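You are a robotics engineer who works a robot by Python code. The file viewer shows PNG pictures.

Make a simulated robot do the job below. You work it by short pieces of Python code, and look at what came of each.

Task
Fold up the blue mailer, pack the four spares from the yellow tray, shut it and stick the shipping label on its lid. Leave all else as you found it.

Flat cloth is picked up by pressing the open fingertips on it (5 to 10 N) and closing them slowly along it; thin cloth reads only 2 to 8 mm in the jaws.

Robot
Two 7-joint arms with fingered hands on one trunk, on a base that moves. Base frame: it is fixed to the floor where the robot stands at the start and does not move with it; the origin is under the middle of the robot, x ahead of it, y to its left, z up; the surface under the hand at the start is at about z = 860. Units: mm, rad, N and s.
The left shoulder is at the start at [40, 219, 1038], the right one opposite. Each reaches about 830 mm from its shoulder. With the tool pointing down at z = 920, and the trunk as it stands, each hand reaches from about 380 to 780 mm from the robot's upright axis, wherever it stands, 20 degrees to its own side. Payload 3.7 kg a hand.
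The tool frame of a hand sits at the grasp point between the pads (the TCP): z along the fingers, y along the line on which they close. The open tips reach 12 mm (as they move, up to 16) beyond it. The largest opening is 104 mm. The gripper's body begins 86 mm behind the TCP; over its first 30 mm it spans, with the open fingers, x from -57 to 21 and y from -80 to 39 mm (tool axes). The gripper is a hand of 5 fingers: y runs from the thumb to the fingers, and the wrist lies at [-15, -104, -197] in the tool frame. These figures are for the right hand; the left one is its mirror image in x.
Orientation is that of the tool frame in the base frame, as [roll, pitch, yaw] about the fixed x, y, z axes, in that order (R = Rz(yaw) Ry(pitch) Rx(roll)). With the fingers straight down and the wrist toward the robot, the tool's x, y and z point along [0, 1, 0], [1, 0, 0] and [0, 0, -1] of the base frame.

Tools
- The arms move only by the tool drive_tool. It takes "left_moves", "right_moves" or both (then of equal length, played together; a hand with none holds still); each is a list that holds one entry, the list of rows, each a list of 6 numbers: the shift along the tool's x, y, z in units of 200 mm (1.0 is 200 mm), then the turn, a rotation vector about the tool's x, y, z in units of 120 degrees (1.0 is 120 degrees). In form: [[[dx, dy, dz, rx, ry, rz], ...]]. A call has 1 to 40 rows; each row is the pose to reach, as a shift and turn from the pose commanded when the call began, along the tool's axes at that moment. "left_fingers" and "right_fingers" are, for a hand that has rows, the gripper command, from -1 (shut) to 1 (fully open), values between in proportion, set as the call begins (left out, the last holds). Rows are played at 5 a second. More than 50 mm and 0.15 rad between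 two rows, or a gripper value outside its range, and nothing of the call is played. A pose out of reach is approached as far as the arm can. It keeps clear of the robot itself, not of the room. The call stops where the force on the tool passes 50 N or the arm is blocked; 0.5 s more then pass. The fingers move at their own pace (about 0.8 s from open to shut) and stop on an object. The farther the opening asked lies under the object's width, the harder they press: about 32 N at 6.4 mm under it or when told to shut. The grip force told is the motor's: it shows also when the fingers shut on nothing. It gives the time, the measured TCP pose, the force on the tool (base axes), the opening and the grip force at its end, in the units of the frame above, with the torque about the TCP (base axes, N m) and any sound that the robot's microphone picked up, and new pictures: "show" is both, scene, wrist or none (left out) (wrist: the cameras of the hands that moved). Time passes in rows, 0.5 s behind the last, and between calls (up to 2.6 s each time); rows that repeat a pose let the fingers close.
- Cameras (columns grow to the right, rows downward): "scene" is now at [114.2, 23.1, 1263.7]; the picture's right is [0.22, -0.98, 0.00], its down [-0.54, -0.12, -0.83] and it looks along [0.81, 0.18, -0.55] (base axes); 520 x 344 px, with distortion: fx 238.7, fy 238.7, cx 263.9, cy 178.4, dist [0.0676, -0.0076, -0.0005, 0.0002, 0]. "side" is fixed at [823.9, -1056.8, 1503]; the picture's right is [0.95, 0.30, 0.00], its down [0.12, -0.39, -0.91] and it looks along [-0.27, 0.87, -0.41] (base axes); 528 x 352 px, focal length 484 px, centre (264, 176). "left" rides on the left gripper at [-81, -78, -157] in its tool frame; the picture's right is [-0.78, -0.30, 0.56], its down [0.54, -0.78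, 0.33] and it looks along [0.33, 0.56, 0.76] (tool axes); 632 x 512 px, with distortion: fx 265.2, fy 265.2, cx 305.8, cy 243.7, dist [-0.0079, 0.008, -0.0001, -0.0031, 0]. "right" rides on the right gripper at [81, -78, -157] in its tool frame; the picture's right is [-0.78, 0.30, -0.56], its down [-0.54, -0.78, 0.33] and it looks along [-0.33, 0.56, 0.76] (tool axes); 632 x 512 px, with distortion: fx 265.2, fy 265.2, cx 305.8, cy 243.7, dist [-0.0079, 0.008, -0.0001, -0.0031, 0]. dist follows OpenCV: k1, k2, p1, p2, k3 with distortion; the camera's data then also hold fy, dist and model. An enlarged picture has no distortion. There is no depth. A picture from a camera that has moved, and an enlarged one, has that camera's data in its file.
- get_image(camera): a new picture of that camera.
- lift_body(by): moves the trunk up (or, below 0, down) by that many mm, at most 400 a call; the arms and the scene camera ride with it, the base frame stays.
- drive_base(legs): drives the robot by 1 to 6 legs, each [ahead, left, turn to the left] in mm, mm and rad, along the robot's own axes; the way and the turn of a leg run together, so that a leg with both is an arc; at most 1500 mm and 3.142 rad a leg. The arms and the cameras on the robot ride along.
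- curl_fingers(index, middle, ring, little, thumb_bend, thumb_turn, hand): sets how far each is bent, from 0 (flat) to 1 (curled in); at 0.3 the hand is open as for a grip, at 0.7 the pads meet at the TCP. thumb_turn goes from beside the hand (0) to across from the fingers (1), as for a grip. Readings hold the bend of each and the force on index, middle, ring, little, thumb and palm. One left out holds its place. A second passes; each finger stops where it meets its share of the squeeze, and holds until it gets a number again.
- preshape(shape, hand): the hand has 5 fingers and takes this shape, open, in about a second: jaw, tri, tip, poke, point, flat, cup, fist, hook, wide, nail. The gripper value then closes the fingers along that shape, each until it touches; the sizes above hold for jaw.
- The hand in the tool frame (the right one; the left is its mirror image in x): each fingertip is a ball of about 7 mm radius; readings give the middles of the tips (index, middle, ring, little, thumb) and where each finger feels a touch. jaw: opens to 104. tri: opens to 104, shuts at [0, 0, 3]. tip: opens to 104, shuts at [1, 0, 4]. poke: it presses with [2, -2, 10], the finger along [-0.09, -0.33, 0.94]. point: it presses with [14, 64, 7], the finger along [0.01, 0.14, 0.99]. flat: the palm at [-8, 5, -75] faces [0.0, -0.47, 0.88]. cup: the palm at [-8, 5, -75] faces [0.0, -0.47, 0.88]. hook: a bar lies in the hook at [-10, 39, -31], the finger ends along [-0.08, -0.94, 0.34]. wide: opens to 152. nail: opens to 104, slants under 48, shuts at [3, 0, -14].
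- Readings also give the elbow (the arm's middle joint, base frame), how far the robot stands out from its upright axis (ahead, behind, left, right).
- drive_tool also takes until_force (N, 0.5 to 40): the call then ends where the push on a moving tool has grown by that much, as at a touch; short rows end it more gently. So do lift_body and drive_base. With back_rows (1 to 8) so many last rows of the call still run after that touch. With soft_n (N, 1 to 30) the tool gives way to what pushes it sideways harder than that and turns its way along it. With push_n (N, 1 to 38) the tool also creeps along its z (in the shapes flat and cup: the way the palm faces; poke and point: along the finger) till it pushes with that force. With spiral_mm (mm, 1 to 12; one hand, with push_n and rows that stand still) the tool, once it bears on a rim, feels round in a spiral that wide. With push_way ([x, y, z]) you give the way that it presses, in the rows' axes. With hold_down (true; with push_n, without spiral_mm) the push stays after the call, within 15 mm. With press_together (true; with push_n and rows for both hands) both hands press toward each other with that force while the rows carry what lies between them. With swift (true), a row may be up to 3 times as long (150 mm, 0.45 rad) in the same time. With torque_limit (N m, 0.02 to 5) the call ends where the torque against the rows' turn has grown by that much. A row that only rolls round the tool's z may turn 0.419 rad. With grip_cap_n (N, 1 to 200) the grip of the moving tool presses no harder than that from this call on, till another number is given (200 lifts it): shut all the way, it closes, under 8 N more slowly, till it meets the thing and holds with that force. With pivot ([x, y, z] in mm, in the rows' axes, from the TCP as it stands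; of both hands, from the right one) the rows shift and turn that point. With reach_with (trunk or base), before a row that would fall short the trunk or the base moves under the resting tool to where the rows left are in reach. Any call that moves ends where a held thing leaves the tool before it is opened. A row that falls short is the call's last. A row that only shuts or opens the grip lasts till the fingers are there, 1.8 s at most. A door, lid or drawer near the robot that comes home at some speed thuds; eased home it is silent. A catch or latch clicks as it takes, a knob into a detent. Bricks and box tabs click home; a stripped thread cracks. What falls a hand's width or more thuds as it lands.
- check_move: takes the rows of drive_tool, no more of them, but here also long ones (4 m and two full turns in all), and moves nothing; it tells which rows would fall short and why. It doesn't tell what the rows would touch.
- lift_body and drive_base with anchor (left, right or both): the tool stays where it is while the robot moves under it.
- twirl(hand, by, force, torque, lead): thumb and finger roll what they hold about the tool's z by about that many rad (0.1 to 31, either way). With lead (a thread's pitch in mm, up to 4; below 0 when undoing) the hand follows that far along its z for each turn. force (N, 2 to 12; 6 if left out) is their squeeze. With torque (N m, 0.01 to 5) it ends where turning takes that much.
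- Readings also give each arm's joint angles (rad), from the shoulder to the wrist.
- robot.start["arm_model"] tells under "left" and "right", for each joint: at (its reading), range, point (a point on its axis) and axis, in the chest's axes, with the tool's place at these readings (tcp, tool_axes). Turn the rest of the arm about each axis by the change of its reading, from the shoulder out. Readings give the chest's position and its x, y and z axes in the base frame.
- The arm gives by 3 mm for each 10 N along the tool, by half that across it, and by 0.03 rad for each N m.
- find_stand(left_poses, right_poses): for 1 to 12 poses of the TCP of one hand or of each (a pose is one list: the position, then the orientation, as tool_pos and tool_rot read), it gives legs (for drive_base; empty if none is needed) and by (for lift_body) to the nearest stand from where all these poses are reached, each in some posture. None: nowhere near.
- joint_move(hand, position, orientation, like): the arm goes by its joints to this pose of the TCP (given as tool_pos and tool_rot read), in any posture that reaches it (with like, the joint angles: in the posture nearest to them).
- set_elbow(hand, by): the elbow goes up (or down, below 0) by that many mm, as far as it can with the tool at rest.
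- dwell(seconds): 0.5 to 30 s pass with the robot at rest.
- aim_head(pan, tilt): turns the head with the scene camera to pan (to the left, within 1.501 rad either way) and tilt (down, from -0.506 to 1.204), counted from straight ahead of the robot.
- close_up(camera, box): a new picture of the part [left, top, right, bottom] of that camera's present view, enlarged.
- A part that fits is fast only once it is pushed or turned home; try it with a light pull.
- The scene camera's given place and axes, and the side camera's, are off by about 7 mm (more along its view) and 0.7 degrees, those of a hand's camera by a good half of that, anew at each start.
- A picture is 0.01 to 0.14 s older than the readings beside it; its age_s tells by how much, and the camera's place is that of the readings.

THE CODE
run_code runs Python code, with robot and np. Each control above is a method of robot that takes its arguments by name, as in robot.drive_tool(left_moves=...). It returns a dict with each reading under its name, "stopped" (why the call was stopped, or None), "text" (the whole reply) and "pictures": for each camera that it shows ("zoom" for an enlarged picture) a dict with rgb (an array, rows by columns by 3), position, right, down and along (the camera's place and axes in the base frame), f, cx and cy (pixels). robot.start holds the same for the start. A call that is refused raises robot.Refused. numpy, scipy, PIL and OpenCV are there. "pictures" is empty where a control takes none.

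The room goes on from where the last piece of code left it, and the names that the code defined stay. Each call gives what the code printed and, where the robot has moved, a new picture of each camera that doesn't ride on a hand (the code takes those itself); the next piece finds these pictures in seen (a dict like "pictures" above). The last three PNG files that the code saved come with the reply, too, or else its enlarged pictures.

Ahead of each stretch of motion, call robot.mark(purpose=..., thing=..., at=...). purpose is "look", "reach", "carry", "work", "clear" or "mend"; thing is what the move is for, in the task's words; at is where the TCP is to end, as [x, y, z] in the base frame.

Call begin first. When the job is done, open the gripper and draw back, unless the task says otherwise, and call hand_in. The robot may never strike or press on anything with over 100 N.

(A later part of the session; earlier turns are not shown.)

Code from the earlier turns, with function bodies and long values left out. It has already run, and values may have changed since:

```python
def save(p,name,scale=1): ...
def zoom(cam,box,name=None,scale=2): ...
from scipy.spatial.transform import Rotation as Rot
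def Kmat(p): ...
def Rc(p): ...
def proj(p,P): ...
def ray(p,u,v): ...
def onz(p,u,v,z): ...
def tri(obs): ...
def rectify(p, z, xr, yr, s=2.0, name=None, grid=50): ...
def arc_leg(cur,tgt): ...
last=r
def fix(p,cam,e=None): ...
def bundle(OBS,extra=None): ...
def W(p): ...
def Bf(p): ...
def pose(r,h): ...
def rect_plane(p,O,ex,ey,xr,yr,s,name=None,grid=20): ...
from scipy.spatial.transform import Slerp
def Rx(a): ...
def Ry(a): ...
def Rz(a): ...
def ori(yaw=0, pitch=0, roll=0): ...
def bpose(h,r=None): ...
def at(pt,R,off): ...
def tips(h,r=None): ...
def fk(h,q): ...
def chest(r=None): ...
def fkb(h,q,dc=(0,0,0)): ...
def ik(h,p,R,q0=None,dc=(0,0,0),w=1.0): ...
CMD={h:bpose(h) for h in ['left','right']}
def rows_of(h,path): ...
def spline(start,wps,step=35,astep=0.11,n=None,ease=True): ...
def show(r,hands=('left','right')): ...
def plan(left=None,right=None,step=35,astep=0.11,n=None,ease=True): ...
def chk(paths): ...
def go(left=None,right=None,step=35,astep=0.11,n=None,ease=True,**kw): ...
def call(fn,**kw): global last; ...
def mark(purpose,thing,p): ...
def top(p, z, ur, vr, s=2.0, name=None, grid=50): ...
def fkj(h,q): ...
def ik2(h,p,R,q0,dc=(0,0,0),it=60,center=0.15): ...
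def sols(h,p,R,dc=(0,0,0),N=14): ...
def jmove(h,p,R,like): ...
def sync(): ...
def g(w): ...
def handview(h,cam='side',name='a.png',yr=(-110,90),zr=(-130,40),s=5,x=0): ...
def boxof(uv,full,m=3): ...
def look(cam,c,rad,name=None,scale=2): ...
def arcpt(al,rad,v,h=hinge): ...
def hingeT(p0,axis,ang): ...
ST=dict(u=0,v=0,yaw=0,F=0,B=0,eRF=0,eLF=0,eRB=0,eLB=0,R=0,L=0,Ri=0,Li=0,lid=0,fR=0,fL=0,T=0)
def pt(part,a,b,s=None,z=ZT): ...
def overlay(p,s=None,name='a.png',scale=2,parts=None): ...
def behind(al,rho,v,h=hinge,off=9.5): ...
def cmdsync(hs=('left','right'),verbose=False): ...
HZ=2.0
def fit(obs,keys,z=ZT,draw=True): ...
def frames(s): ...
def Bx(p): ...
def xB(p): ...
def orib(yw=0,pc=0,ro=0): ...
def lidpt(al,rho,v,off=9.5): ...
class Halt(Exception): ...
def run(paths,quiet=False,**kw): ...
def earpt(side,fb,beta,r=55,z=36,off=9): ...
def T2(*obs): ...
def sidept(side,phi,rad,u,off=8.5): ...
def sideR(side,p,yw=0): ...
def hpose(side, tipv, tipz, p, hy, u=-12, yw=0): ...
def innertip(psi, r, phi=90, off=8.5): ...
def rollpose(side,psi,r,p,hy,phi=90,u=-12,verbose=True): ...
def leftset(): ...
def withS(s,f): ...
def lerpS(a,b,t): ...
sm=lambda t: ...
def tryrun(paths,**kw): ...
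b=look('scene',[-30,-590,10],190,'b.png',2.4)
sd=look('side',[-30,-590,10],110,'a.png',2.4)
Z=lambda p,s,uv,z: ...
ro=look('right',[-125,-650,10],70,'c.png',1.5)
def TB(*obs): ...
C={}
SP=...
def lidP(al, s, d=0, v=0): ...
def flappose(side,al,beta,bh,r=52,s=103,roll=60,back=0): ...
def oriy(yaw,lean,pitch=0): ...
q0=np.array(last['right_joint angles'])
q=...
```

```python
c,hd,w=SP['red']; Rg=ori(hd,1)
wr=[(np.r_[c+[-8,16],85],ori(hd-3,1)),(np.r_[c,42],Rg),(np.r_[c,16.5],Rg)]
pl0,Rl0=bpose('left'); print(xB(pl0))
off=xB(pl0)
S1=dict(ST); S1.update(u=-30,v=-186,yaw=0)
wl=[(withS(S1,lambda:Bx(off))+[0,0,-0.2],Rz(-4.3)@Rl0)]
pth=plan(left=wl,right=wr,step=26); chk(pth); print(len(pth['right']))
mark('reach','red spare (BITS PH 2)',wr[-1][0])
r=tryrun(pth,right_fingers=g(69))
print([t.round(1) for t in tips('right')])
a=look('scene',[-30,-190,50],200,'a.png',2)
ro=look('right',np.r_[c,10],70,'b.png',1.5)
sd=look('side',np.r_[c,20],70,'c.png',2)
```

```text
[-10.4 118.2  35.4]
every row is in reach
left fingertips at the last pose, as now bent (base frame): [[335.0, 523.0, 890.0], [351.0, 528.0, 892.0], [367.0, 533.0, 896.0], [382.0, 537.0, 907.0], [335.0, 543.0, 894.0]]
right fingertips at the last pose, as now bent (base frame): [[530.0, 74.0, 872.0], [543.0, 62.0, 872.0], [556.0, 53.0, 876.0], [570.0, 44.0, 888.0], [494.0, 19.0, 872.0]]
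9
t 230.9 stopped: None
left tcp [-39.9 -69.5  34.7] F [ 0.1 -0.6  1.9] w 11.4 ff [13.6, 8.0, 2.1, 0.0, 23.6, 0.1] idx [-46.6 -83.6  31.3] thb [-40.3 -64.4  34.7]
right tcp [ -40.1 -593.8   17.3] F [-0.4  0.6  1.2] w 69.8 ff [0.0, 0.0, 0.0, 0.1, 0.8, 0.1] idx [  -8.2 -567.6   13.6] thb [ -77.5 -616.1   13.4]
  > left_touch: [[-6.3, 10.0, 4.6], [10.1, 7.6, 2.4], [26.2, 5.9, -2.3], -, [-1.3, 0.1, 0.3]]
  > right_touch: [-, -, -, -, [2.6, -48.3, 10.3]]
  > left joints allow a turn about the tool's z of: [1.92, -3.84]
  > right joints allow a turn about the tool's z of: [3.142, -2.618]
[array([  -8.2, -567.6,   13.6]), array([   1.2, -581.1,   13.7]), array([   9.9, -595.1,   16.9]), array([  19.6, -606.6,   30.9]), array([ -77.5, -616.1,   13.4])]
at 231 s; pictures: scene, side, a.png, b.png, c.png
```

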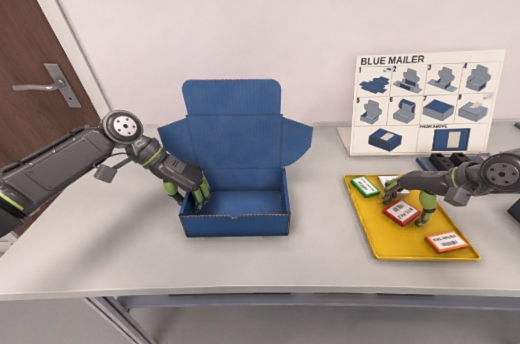

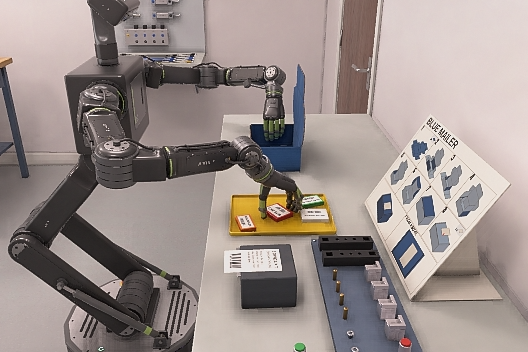

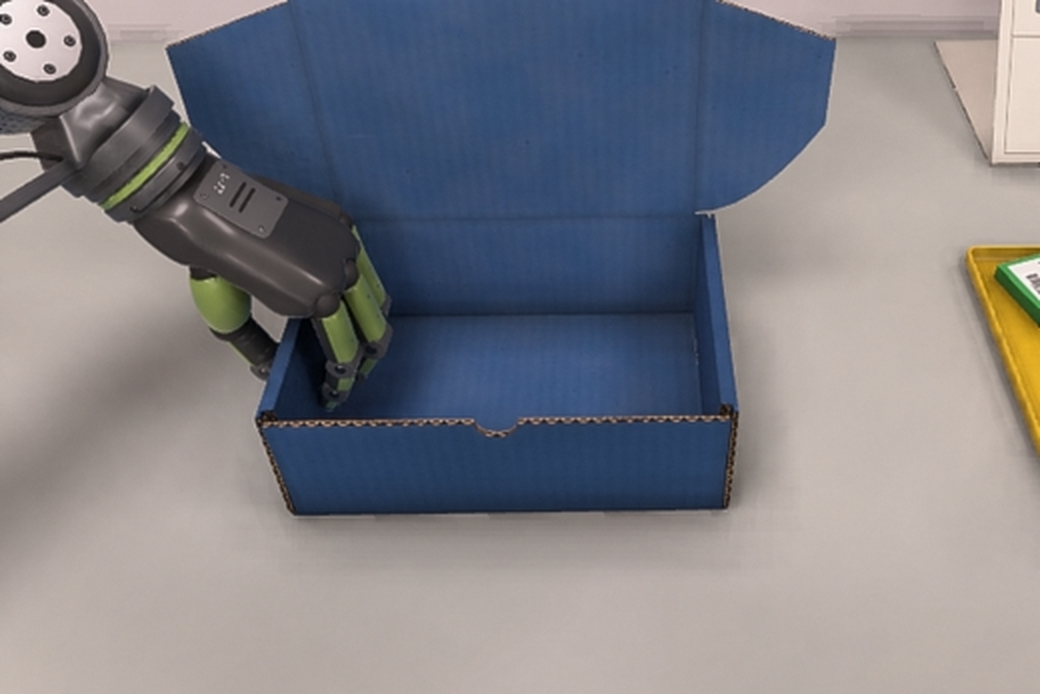

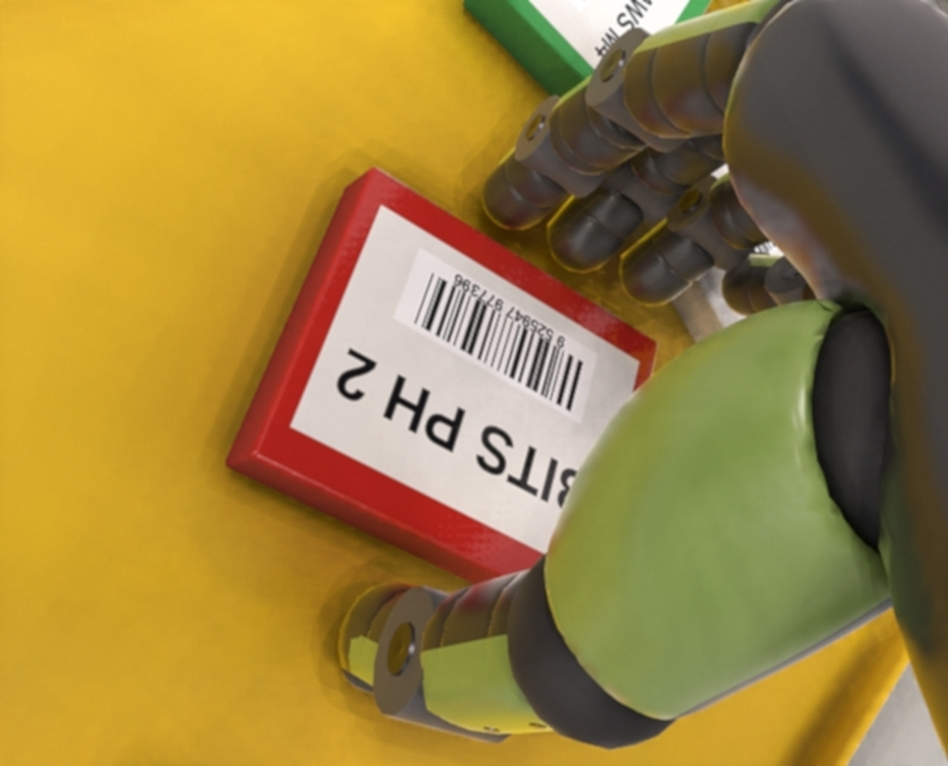

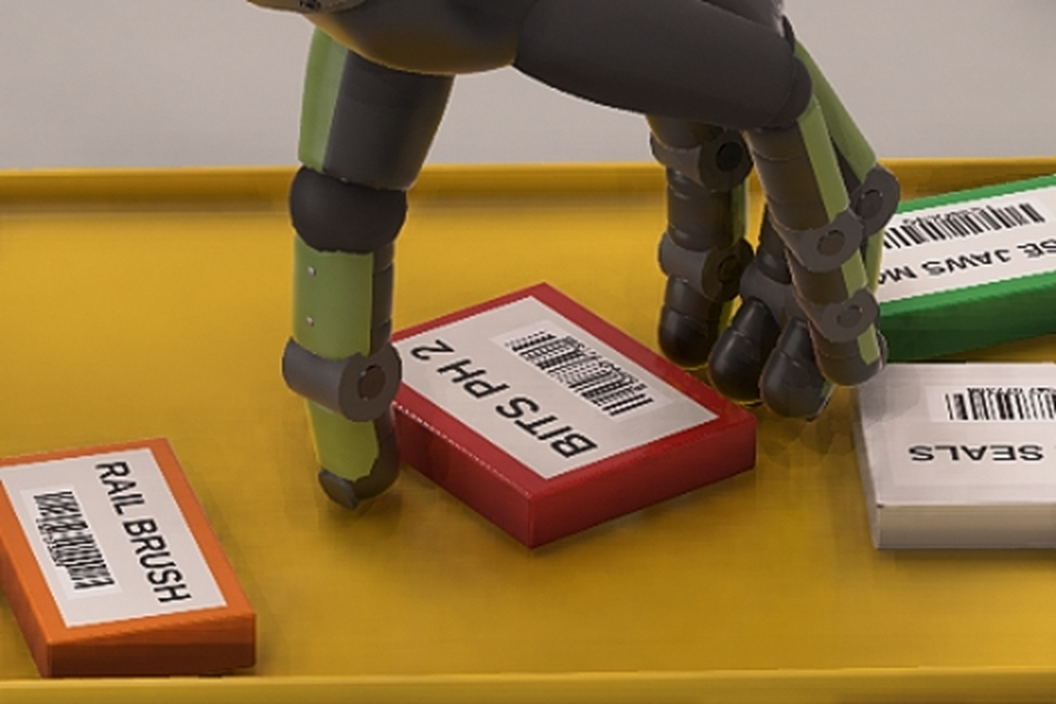

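```python
ST.update(u=-29,v=-186,yaw=1)
fit([(a,2,dict(bLF=(293,514),bRF=(727,508),nL=(474,422),nR=(519,421),fL2=(167,47),fR2=(835,39),fR1=(826,124),fwR=(733,419),fwL=(262,424)))],['u','v','yaw','F','B','lid'],z=HZ)
p,R=CMD['right']; pl,Rl=CMD['left']
pth={'right':[(p,R)]*6,'left':[(pl+[0,0,dz],Rl) for dz in (0.5,1,8,26,50,70)]}
mark('reach','red spare (BITS PH 2)',p)
r=tryrun(pth,right_fingers=-1,left_fingers=g(44),grip_cap_n=10)
print(last['right_gripper_force'])
ro=look('right',np.r_[c,10],70,'b.png',1.5)
sd=look('side',np.r_[c,20],70,'c.png',2)
```

```text
{'u': -26.2, 'v': -187.5, 'yaw': 0.4, 'F': 87.7, 'B': 91.1, 'lid': -3.3} rms mm 0.89 max 2.8
t 233.6 stopped: None
right tcp [ -40.2 -593.5   17.5] F [0.5 0.9 1.6] w 48.7 ff [5.1, 3.1, 1.9, 0.0, 12.3, 0.0] idx [ -17.1 -572.5   14. ] thb [ -71.1 -612.4   14.3]
left tcp [-41.  -67.4 105.3] F [-0.9 -0.1 -0.2] w 44.1 ff [0.0, 0.0, 0.1, 0.1, 0.0, 0.0] idx [-50.1 -95.3 100.9] thb [-37.6 -37.1 103.6]
  > right_touch: [[5.9, 25.1, 4.4], [-11.1, 25.1, 3.8], [-28.1, 24.8, -0.4], -, [0.9, -31.5, 5.1]]
  > left joints allow a turn about the tool's z of: [1.745, -4.189]
  > right joints allow a turn about the tool's z of: [3.142, -2.618]
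  > heard: click, click
9.7
at 234 s; pictures: scene, side, b.png, c.png
```

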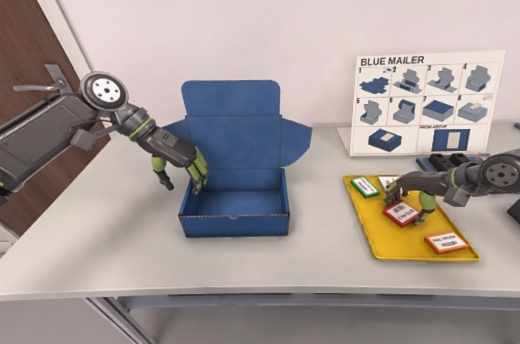

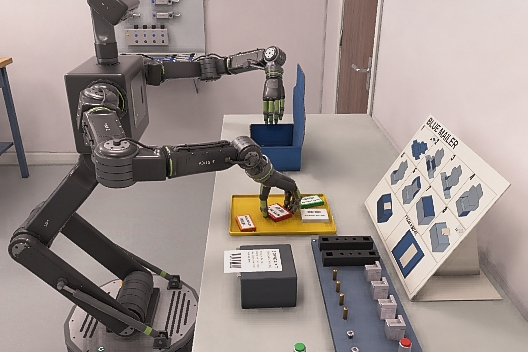

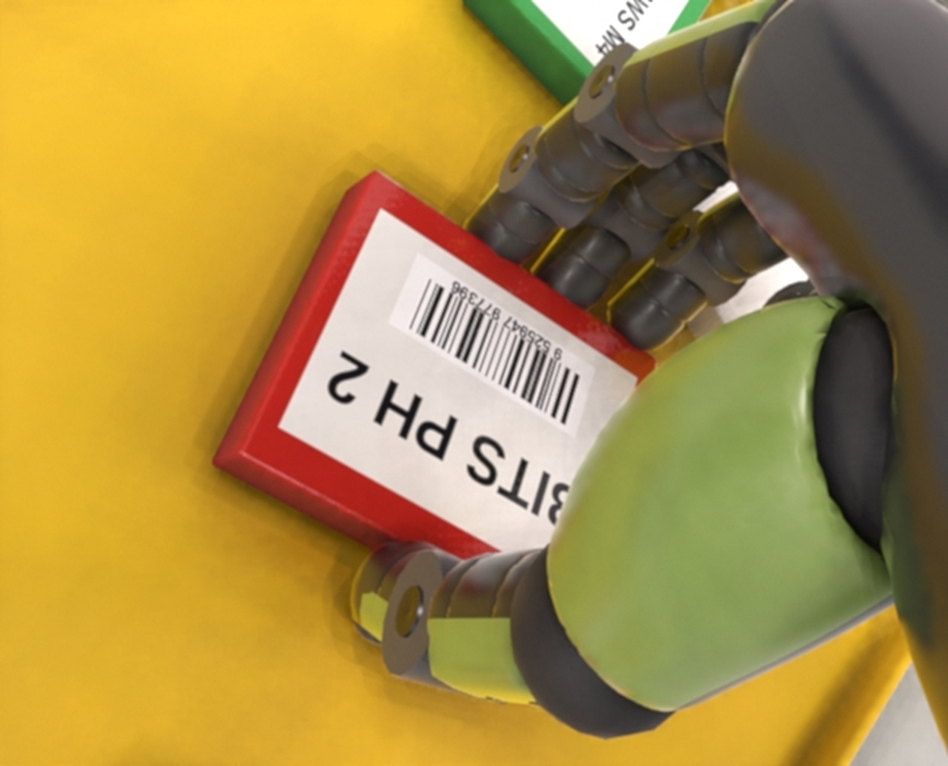

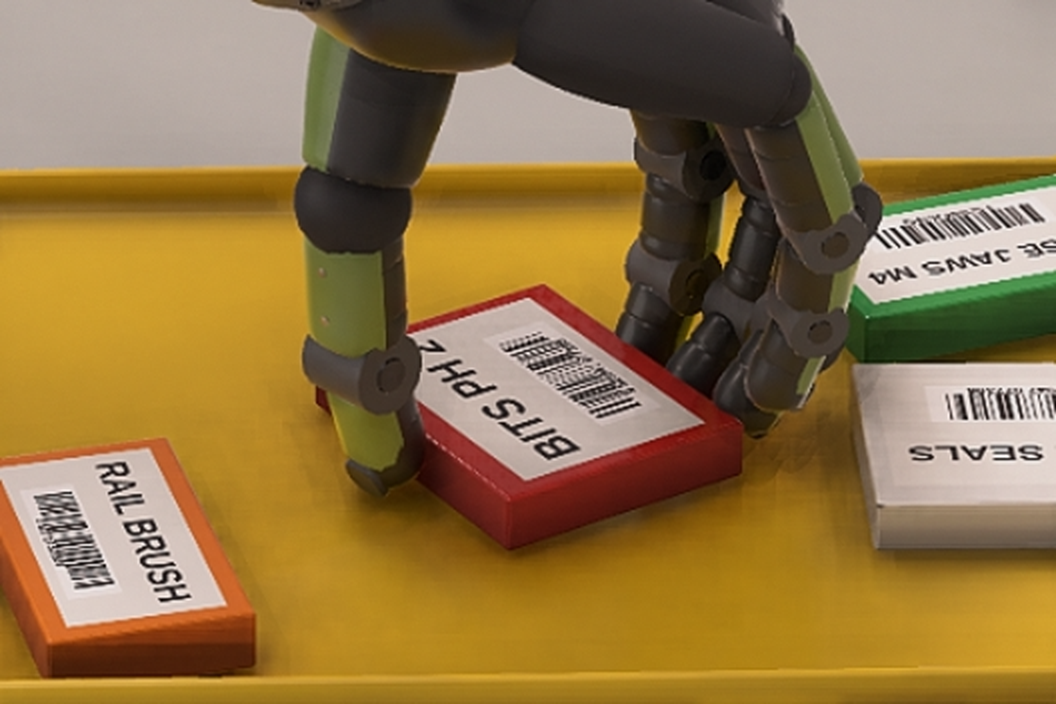

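```python
def slerpR(Ra,Rb_,t): return Slerp([0,1],Rot.from_matrix(np.array([Ra,Rb_])))(t).as_matrix()
fp=flappose('L',89,0,0,back=70); Rl=CMD['left'][1]
wl=[(Bx([-22,170,140]),slerpR(Rl,fp[1],.25)),(Bx([-10,236,188]),slerpR(Rl,fp[1],.65)),(Bx([45,238,220]),slerpR(Rl,fp[1],.95)),fp]
p,R=CMD['right']
RB0=orib(0,1)
wr=[(p+[0,2,28],R),(p+[0,60,92],ori(26,1)),(Bx([-6,-190,128]),orib(14,1)),(Bx([0,-40,124]),orib(3,1)),(Bx([3,30,92]),RB0),(Bx([4,40,45]),RB0),(Bx([4,40,17.0]),RB0)]
prr=spline(CMD['right'],wr,40,.12); N=len(prr)
pl=spline(CMD['left'],wl,30,.13); print(N,len(pl)); pl=pl+[pl[-1]]*(N-len(pl))
pth={'left':pl,'right':prr}; chk(pth)
print([xB(p).round(0).tolist() for p,R in prr])
```

```text
16 17
Traceback (most recent call last):
  File "code143", line 9, in <module>
    pth={'left':pl,'right':prr}; chk(pth)
                                 ~~~^^^^^
  File "code14", line 65, in chk
    r=robot.check_move(**{h+'_moves':[rows_of(h,p)] for h,p in paths.items()}); print(r['text'])
Refused: give rows for one hand, or as many for the one as for the other
at 234 s; pictures: none, as the robot has not moved
```

```python
def chk(paths,verbose=False):
    r=robot.check_move(**{h+'_moves':[rows_of(h,p)] for h,p in paths.items()}); ok='every row is in reach' in r['text']
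    print(r['text'] if (verbose or not ok) else 'reach ok (%d rows)'%len(list(paths.values())[0])); return ok
N=17
pth={'left':spline(CMD['left'],wl,30,.13,N),'right':spline(CMD['right'],wr,40,.12,N)}
print([xB(p).round(0).tolist() for p,R in pth['right']])
if chk(pth):
    mark('carry','red spare into the blue mailer',wr[-1][0])
    r=tryrun(pth)
    a=look('scene',Bx([0,30,60]),200,'a.png',2)
    ro=look('right',Bx([4,40,10]),80,'b.png',1.5)
```

```text
[[-17.0, -403.0, 43.0], [-17.0, -393.0, 68.0], [-17.0, -371.0, 93.0], [-16.0, -344.0, 109.0], [-15.0, -314.0, 116.0], [-13.0, -278.0, 122.0], [-9.0, -237.0, 126.0], [-6.0, -194.0, 128.0], [-4.0, -153.0, 128.0], [-3.0, -112.0, 127.0], [-1.0, -72.0, 126.0], [0.0, -37.0, 124.0], [2.0, 0.0, 113.0], [3.0, 27.0, 96.0], [4.0, 36.0, 73.0], [4.0, 40.0, 44.0], [4.0, 40.0, 17.0]]
reach ok (17 rows)
t 238.1 stopped: None
left tcp [ 51.2  30.3 219.6] F [-0.4 -0.3 -0.7] w 44.1 ff [0.0, 0.1, 0.0, 0.0, 0.0, 0.0] idx [ 80.   24.2 223.2] thb [ 20.8  28.  218.1]
right tcp [ -22.6 -144.9   15.9] F [ 0.   0.7 -0.4] w 48.7 ff [5.0, 4.0, 1.2, 0.1, 10.4, 0.0] idx [   8.1 -138.8   12.5] thb [ -58.8 -145.2   12.6]
  > right_touch: [[5.8, 25.9, 3.9], [-11.1, 24.6, 2.8], [-27.8, 25.2, 0.1], -, [-0.2, -31.1, 2.7]]
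  > left joints allow a turn about the tool's z of: [1.047, -1.571]
  > right joints allow a turn about the tool's z of: [0.873, -2.094]
at 238 s; pictures: scene, side, a.png, b.png
```

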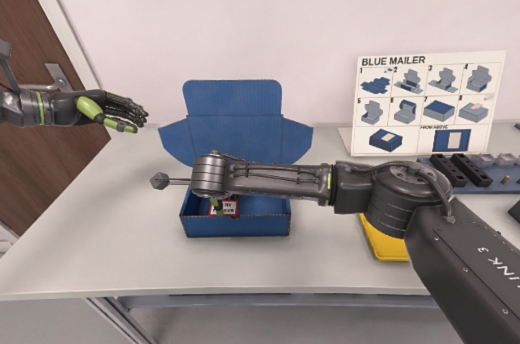

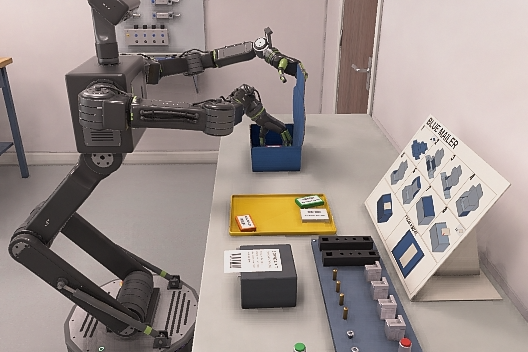

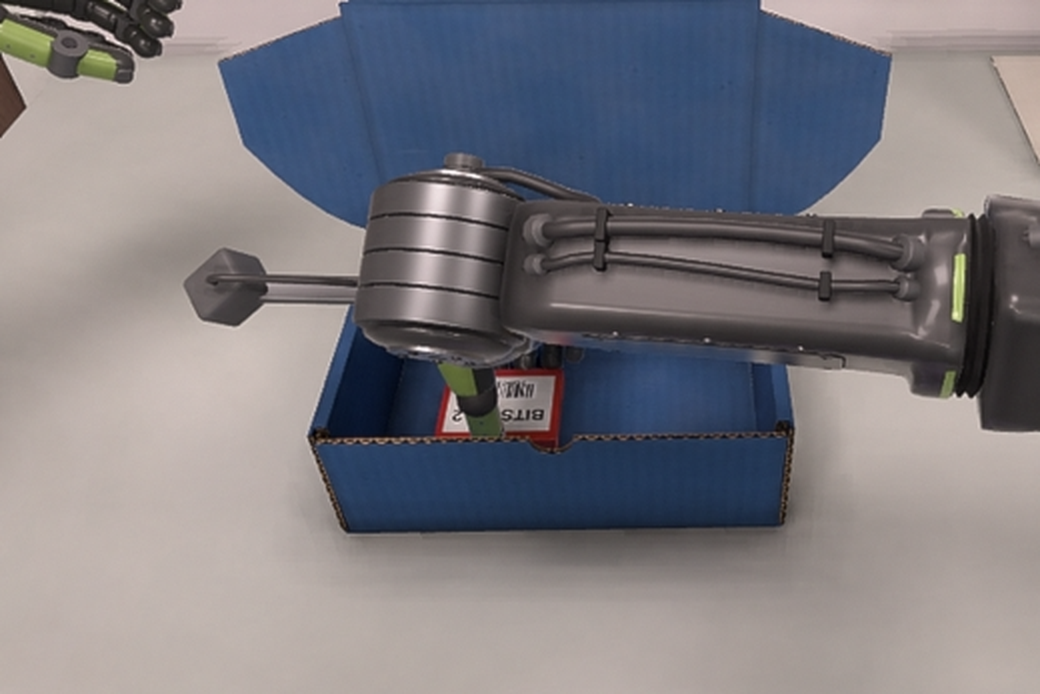

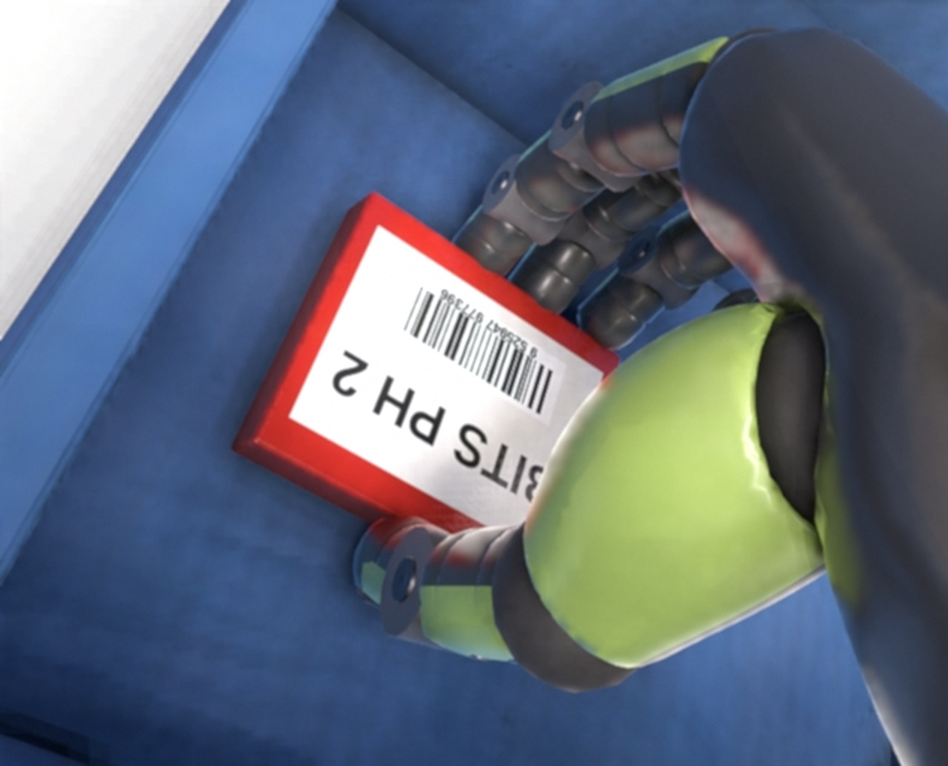

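```python
c,hd,w=SP['orange']; Rg=ori(hd,1); cg=np.r_[c,0]-8*Rg[:,0]+1.0*Rg[:,1]
p,R=CMD['right']
wr=[(p+[0,-1,50],R),(Bx([0,10,112]),orib(2,1)),(Bx([-12,-120,128]),orib(5,1)),(cg+[20,100,112],ori(11,1)),(cg+[3,12,70],Rg),(cg+[0,0,42],Rg)]
prr=[(p,R),(p+[0,0,3],R)]+spline((p+[0,0,3],R),wr,44,.12)
pth={'right':prr}
if chk(pth):
    mark('reach','orange spare (RAIL BRUSH)',cg+[0,0,17])
    r=tryrun({'right':prr[:5]},right_fingers=g(64))
    r=tryrun({'right':prr[5:]},right_fingers=g(47))
    a=look('scene',Bx([0,0,40]),150,'a.png',2)
    ro=look('right',np.r_[c,15]+[-12,0,0],60,'b.png',1.5)
    sd=look('side',np.r_[c,25],55,'c.png',2)
```

```text
reach ok (18 rows)
t 240.9 stopped: None
right tcp [ -26.  -174.3  110.4] F [-1.1  0.3  0.1] w 64.9 ff [0.1, 0.1, 0.0, 0.0, 0.0, 0.0] idx [  12.3 -167.   107. ] thb [ -65.8 -176.   106.6]
  > right joints allow a turn about the tool's z of: [1.222, -2.094]
t 243.9 stopped: None
right tcp [-124.9 -659.2   42.2] F [ 1.   0.8 -0.4] w 46.6 ff [0.1, 0.1, 0.0, 0.0, 0.1, 0.1] idx [ -96.5 -646.6   38.3] thb [-156.  -666.5   38.9]
  > right joints allow a turn about the tool's z of: [2.618, -3.142]
at 244 s; pictures: scene, side, a.png, b.png, c.png
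```

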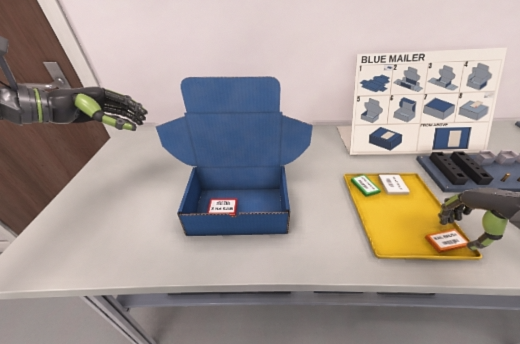

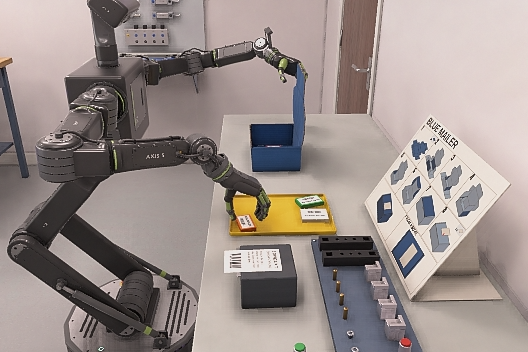

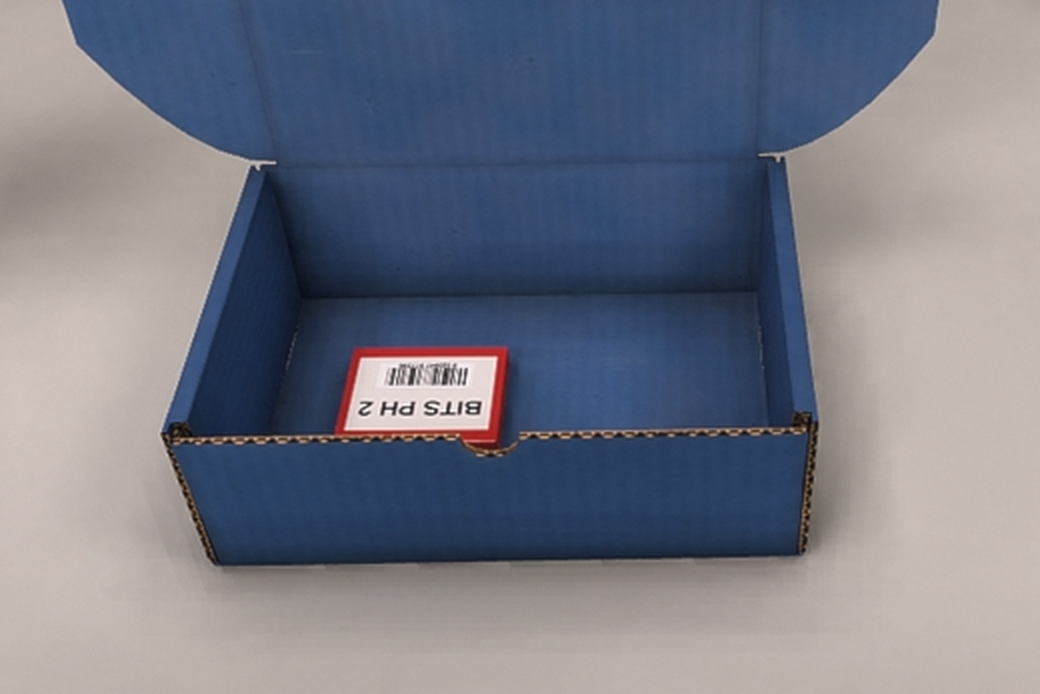

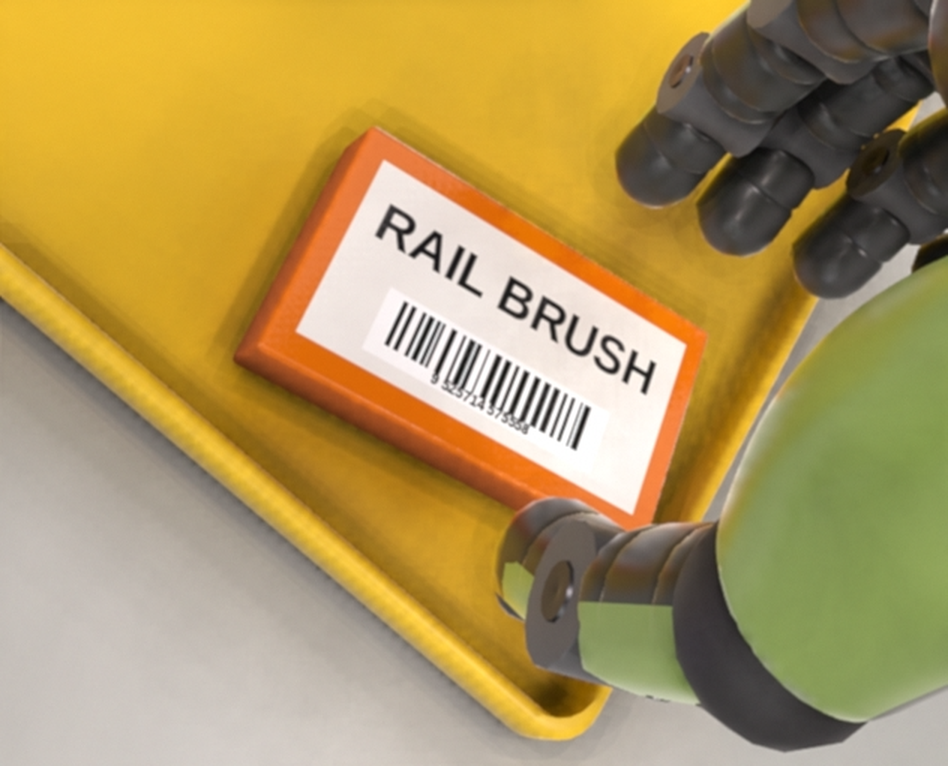

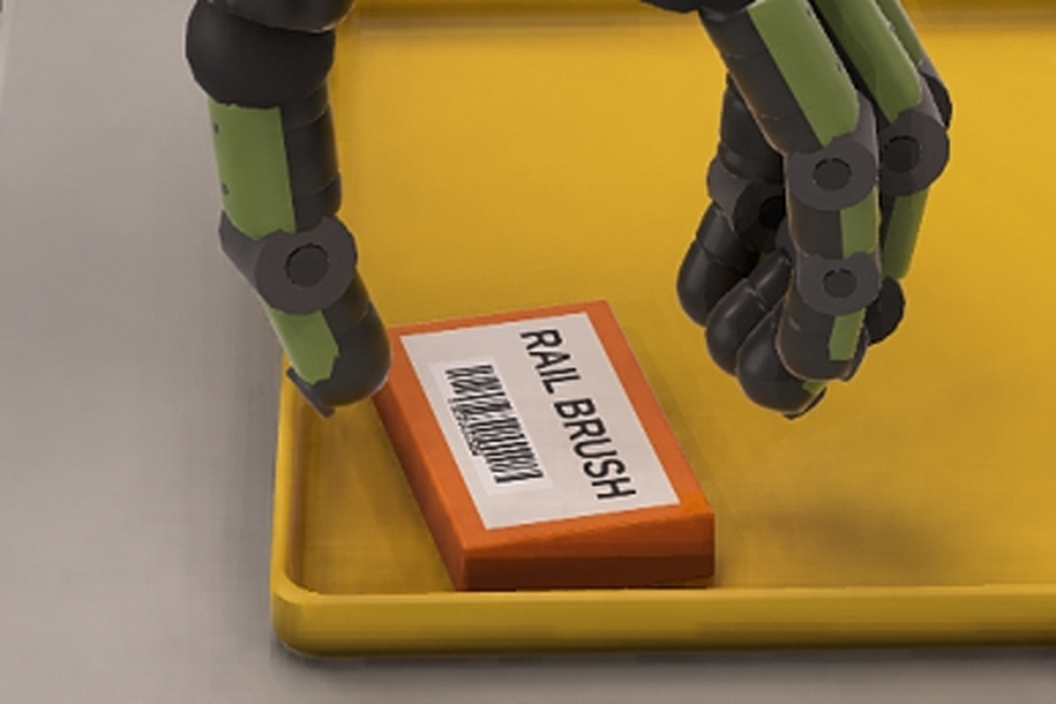

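```python
p,R=bpose('right')
for nm,o1,o2 in [('backL',(376,126),(607,301)),('backR',(709,332),(714,511))]:
    X,e=TB((ro,1.5,o1),(sd,2,o2)); print(nm,X,e,(R.T@(X-p)).round(1))
for nm,uv,z in [('frontL',(247,358),15),('front mid',(490,470),15),('rim in',(330,535),11.5),('rim in',(500,675),11.5),('rim out',(330,580),10)]:
    X=Z(ro,1.5,uv,z); print(nm,X,(R.T@(X-p)).round(1))
X,e=TB((ro,1.5,(548,545)),(sd,2,(345,362))); print('thumb',X,e,(R.T@(X-p)).round(1),last['right_fingertips'])
X,e=TB((ro,1.5,(657,167)),(sd,2,(715,290))); print('index',X,e,(R.T@(X-p)).round(1))
print(Z(sd,2,(465,548),15),Z(sd,2,(289,540),11.5))
```

```text
backL [-114.7 -611.    13.5] [1.4 1.4] [44.6 20.3 29.1]
backR [ -98.7 -678.1   13.9] [1.5 1.5] [-24.3  20.6  28.7]
frontL [-157.7 -620.1   15. ] [ 45.6 -23.6  26.7]
front mid [-146.3 -658.5   15. ] [  5.6 -21.2  26.8]
rim in [-167.3 -645.5   11.5] [ 23.  -38.8  29.9]
rim in [-166.6 -678.3   11.5] [ -9.1 -45.6  29.8]
rim out [-171.4 -649.7   10. ] [ 19.9 -43.7  31.3]
thumb [-155.4 -664.9   33.9] [1.1 1.1] [  1.4 -31.1   7.7] [[5.8, 30.5, 4.5], [-11.1, 31.4, 4.1], [-28.0, 30.7, 0.3], [-41.5, 33.0, -12.0], [0.0, -32.0, 2.6]]
index [ -97.7 -646.6   35.3] [1.2 1.2] [ 6.1 29.2  7.5]
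[-135.8 -688.6   15. ] [-163.  -679.8   11.5]
at 244 s; pictures: none, as the robot has not moved
```

```python
p,R=CMD['right']; t=p+1.3*R[:,1]; t[2]=16.8
mark('reach','orange spare (RAIL BRUSH)',t)
r=tryrun({'right':[(t+[0,0,dz],R) for dz in (12,4,0)]})
if r and np.linalg.norm(r['right_contact_force'])<6:
    r=tryrun({'right':[(t,R)]*2},right_fingers=-1,grip_cap_n=10)
print(last['right_gripper_force'])
ro=look('right',np.r_[c,15]+[-12,0,0],60,'b.png',1.5)
```

```text
t 244.8 stopped: None
right tcp [-121.4 -657.5   17.4] F [-0.  -0.1  2.1] w 46.9 ff [0.0, 0.1, 0.1, 0.1, 2.4, 0.1] idx [ -92.9 -644.9   13.5] thb [-152.5 -664.7   14.1]
  > right_touch: [-, -, -, -, [4.5, -36.3, 12.1]]
  > right joints allow a turn about the tool's z of: [2.618, -3.142]
t 246.1 stopped: None
right tcp [-121.9 -657.6   17.2] F [-0.1 -0.1  1.9] w 34.6 ff [5.1, 1.9, 2.0, 0.1, 11.5, 0.1] idx [-102.  -647.2   13.1] thb [-149.2 -664.1   14.3]
  > left_mean force: [-0.18, -0.01, 0.17]
  > right_mean force: [-0.61, -0.42, 2.58]
  > right_touch: [[5.8, 18.5, 3.9], [-11.3, 17.4, 2.7], [-25.7, 17.2, 1.2], -, [1.0, -24.1, 4.6]]
  > right joints allow a turn about the tool's z of: [2.618, -3.142]
9.9
at 246 s; pictures: scene, side, b.png
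```

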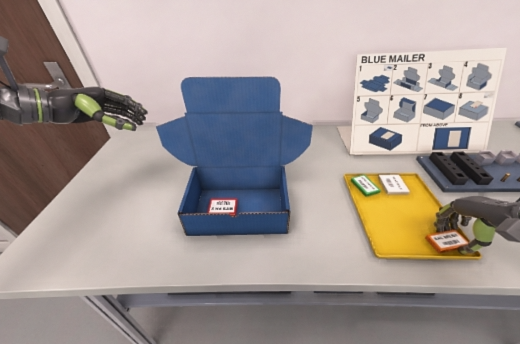

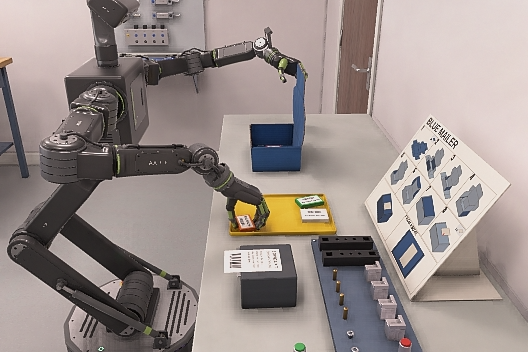

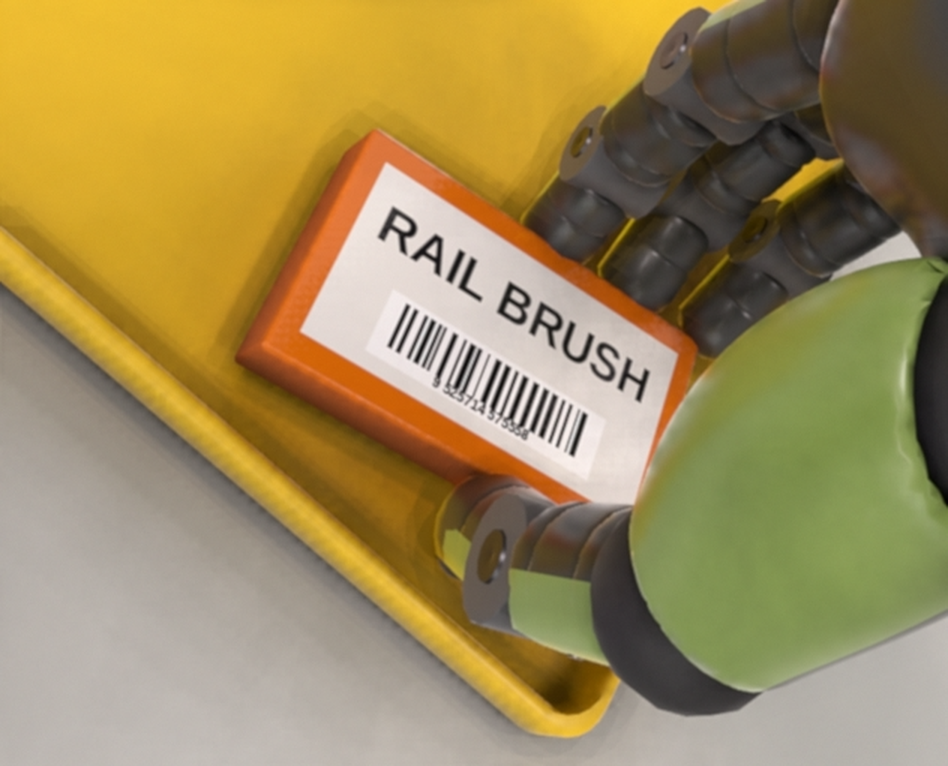

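```python
print([xB(Z(a,2,x,14.3)).round(1) for x in [(353,347),(508,346),(335,432)]])
p,R=CMD['right']; t=Bx([3,31,27.3])
wr=[(p+[1,2,28],R),(p+[8,60,90],ori(11,1)),(Bx([-28,-210,128]),orib(7,1)),(Bx([-4,-50,126]),orib(2,1)),(Bx([2,22,98]),RB0),(t+[0,0,26],RB0),(t+[0,0,7],RB0),(t,RB0)]
pth=plan(right=wr,step=42,astep=.12)
if chk(pth):
    mark('carry','orange spare into the blue mailer',t)
    r=tryrun(pth)
    ro=look('right',Bx([4,40,20]),70,'b.png',1.5)
```

```text
[array([30. , 79.6, 14.3]), array([29.3,  8.9, 14.3]), array([-20.5,  79.2,  14.3])]
reach ok (17 rows)
t 250.0 stopped: None
right tcp [ -22.5 -155.9   28.4] F [ 0.2 -0.1  2.6] w 34.2 ff [5.6, 2.1, 2.0, 0.0, 11.8, 0.0] idx [  -0.8 -150.1   24.4] thb [ -49.3 -157.3   24.9]
  > right_touch: [[5.7, 17.5, 5.5], [-11.1, 17.9, 3.2], [-26.4, 18.9, 0.8], -, [-0.6, -23.5, 5.1]]
  > right joints allow a turn about the tool's z of: [1.047, -2.094]
at 250 s; pictures: scene, side, b.png
```

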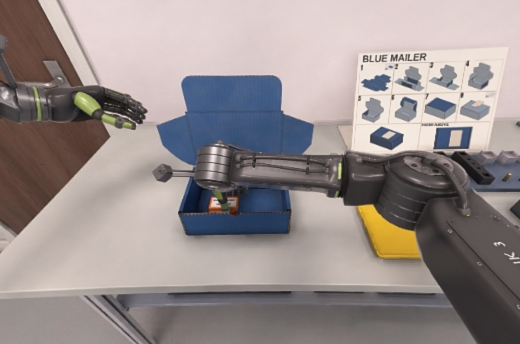

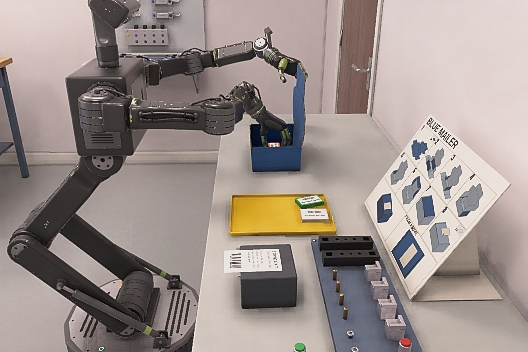

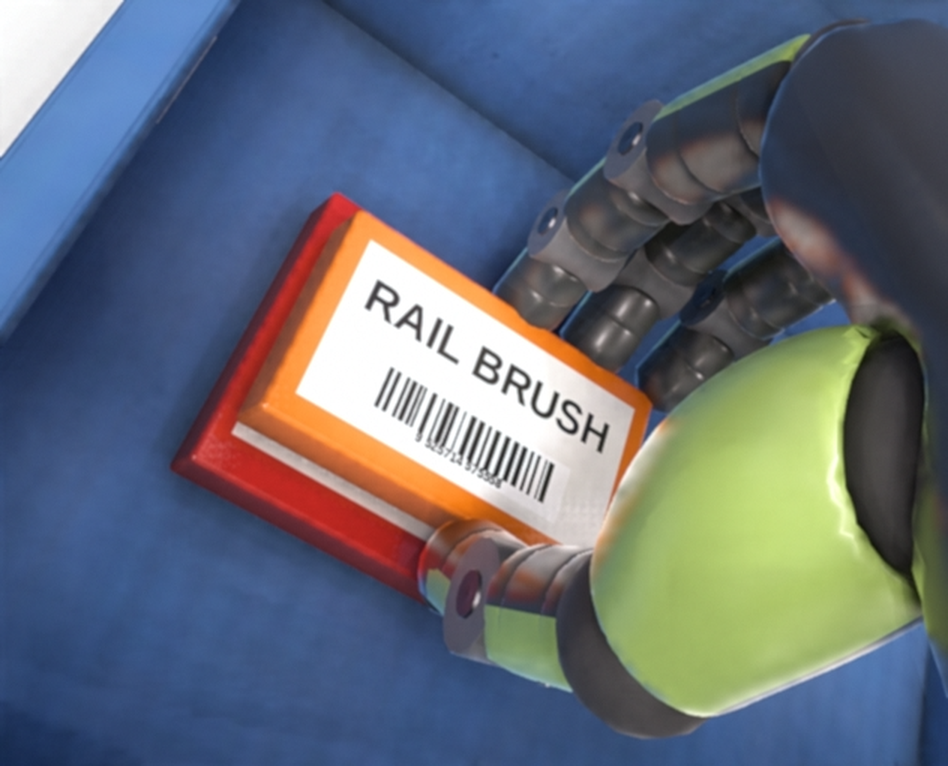

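```python
c,hd,w=SP['white']; Rg=ori(-90,1); cg=np.r_[c,0]+[0,-0.5,0]
p,R=CMD['right']; p=p+[0,0,1.5]
wr=[(p+[0,-1,45],R),(Bx([0,5,114]),orib(-1,1)),(np.array([-38,-310,130.]),ori(-12,1)),(np.array([-22,-455,122.]),ori(-42,1)),(np.array([25,-575,96.]),ori(-74,1)),(cg+[-2,2,62],ori(-88,1)),(cg+[0,0,42],Rg)]
prr=[(p,R),(p+[0,0,3],R)]+spline((p+[0,0,3],R),wr,44,.135)
if chk({'right':prr}):
    mark('reach','white spare (VALVE SEALS)',cg+[0,0,17])
    r=tryrun({'right':prr[:5]},right_fingers=g(52))
    r=tryrun({'right':prr[5:]},right_fingers=g(66))
    a=look('scene',Bx([0,0,40]),150,'a.png',2)
    ro=look('right',np.r_[c,15]+[0,25,0],75,'b.png',1.5)
    sd=look('scene',np.r_[c,25]+[0,25,0],70,'c.png',2)
```

```text
reach ok (19 rows)
t 251.7 stopped: None
right tcp [ -26.7 -189.3  116.1] F [-0.4  0.4  0.5] w 52.7 ff [0.1, 0.0, 0.0, 0.1, 0.0, 0.1] idx [   6.6 -184.8  112.5] thb [ -60.8 -188.2  112. ]
  > right joints allow a turn about the tool's z of: [1.222, -2.269]
t 255.0 stopped: None
right tcp [  58.2 -612.9   42.1] F [ 0.4 -0.4 -0.5] w 65.2 ff [0.0, 0.0, 0.0, 0.1, 0.1, 0.1] idx [  63.7 -653.6   39.5] thb [  58.5 -571.4   38.1]
  > right joints allow a turn about the tool's z of: [0.349, -2.793]
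at 255 s; pictures: scene, side, a.png, b.png, c.png
```

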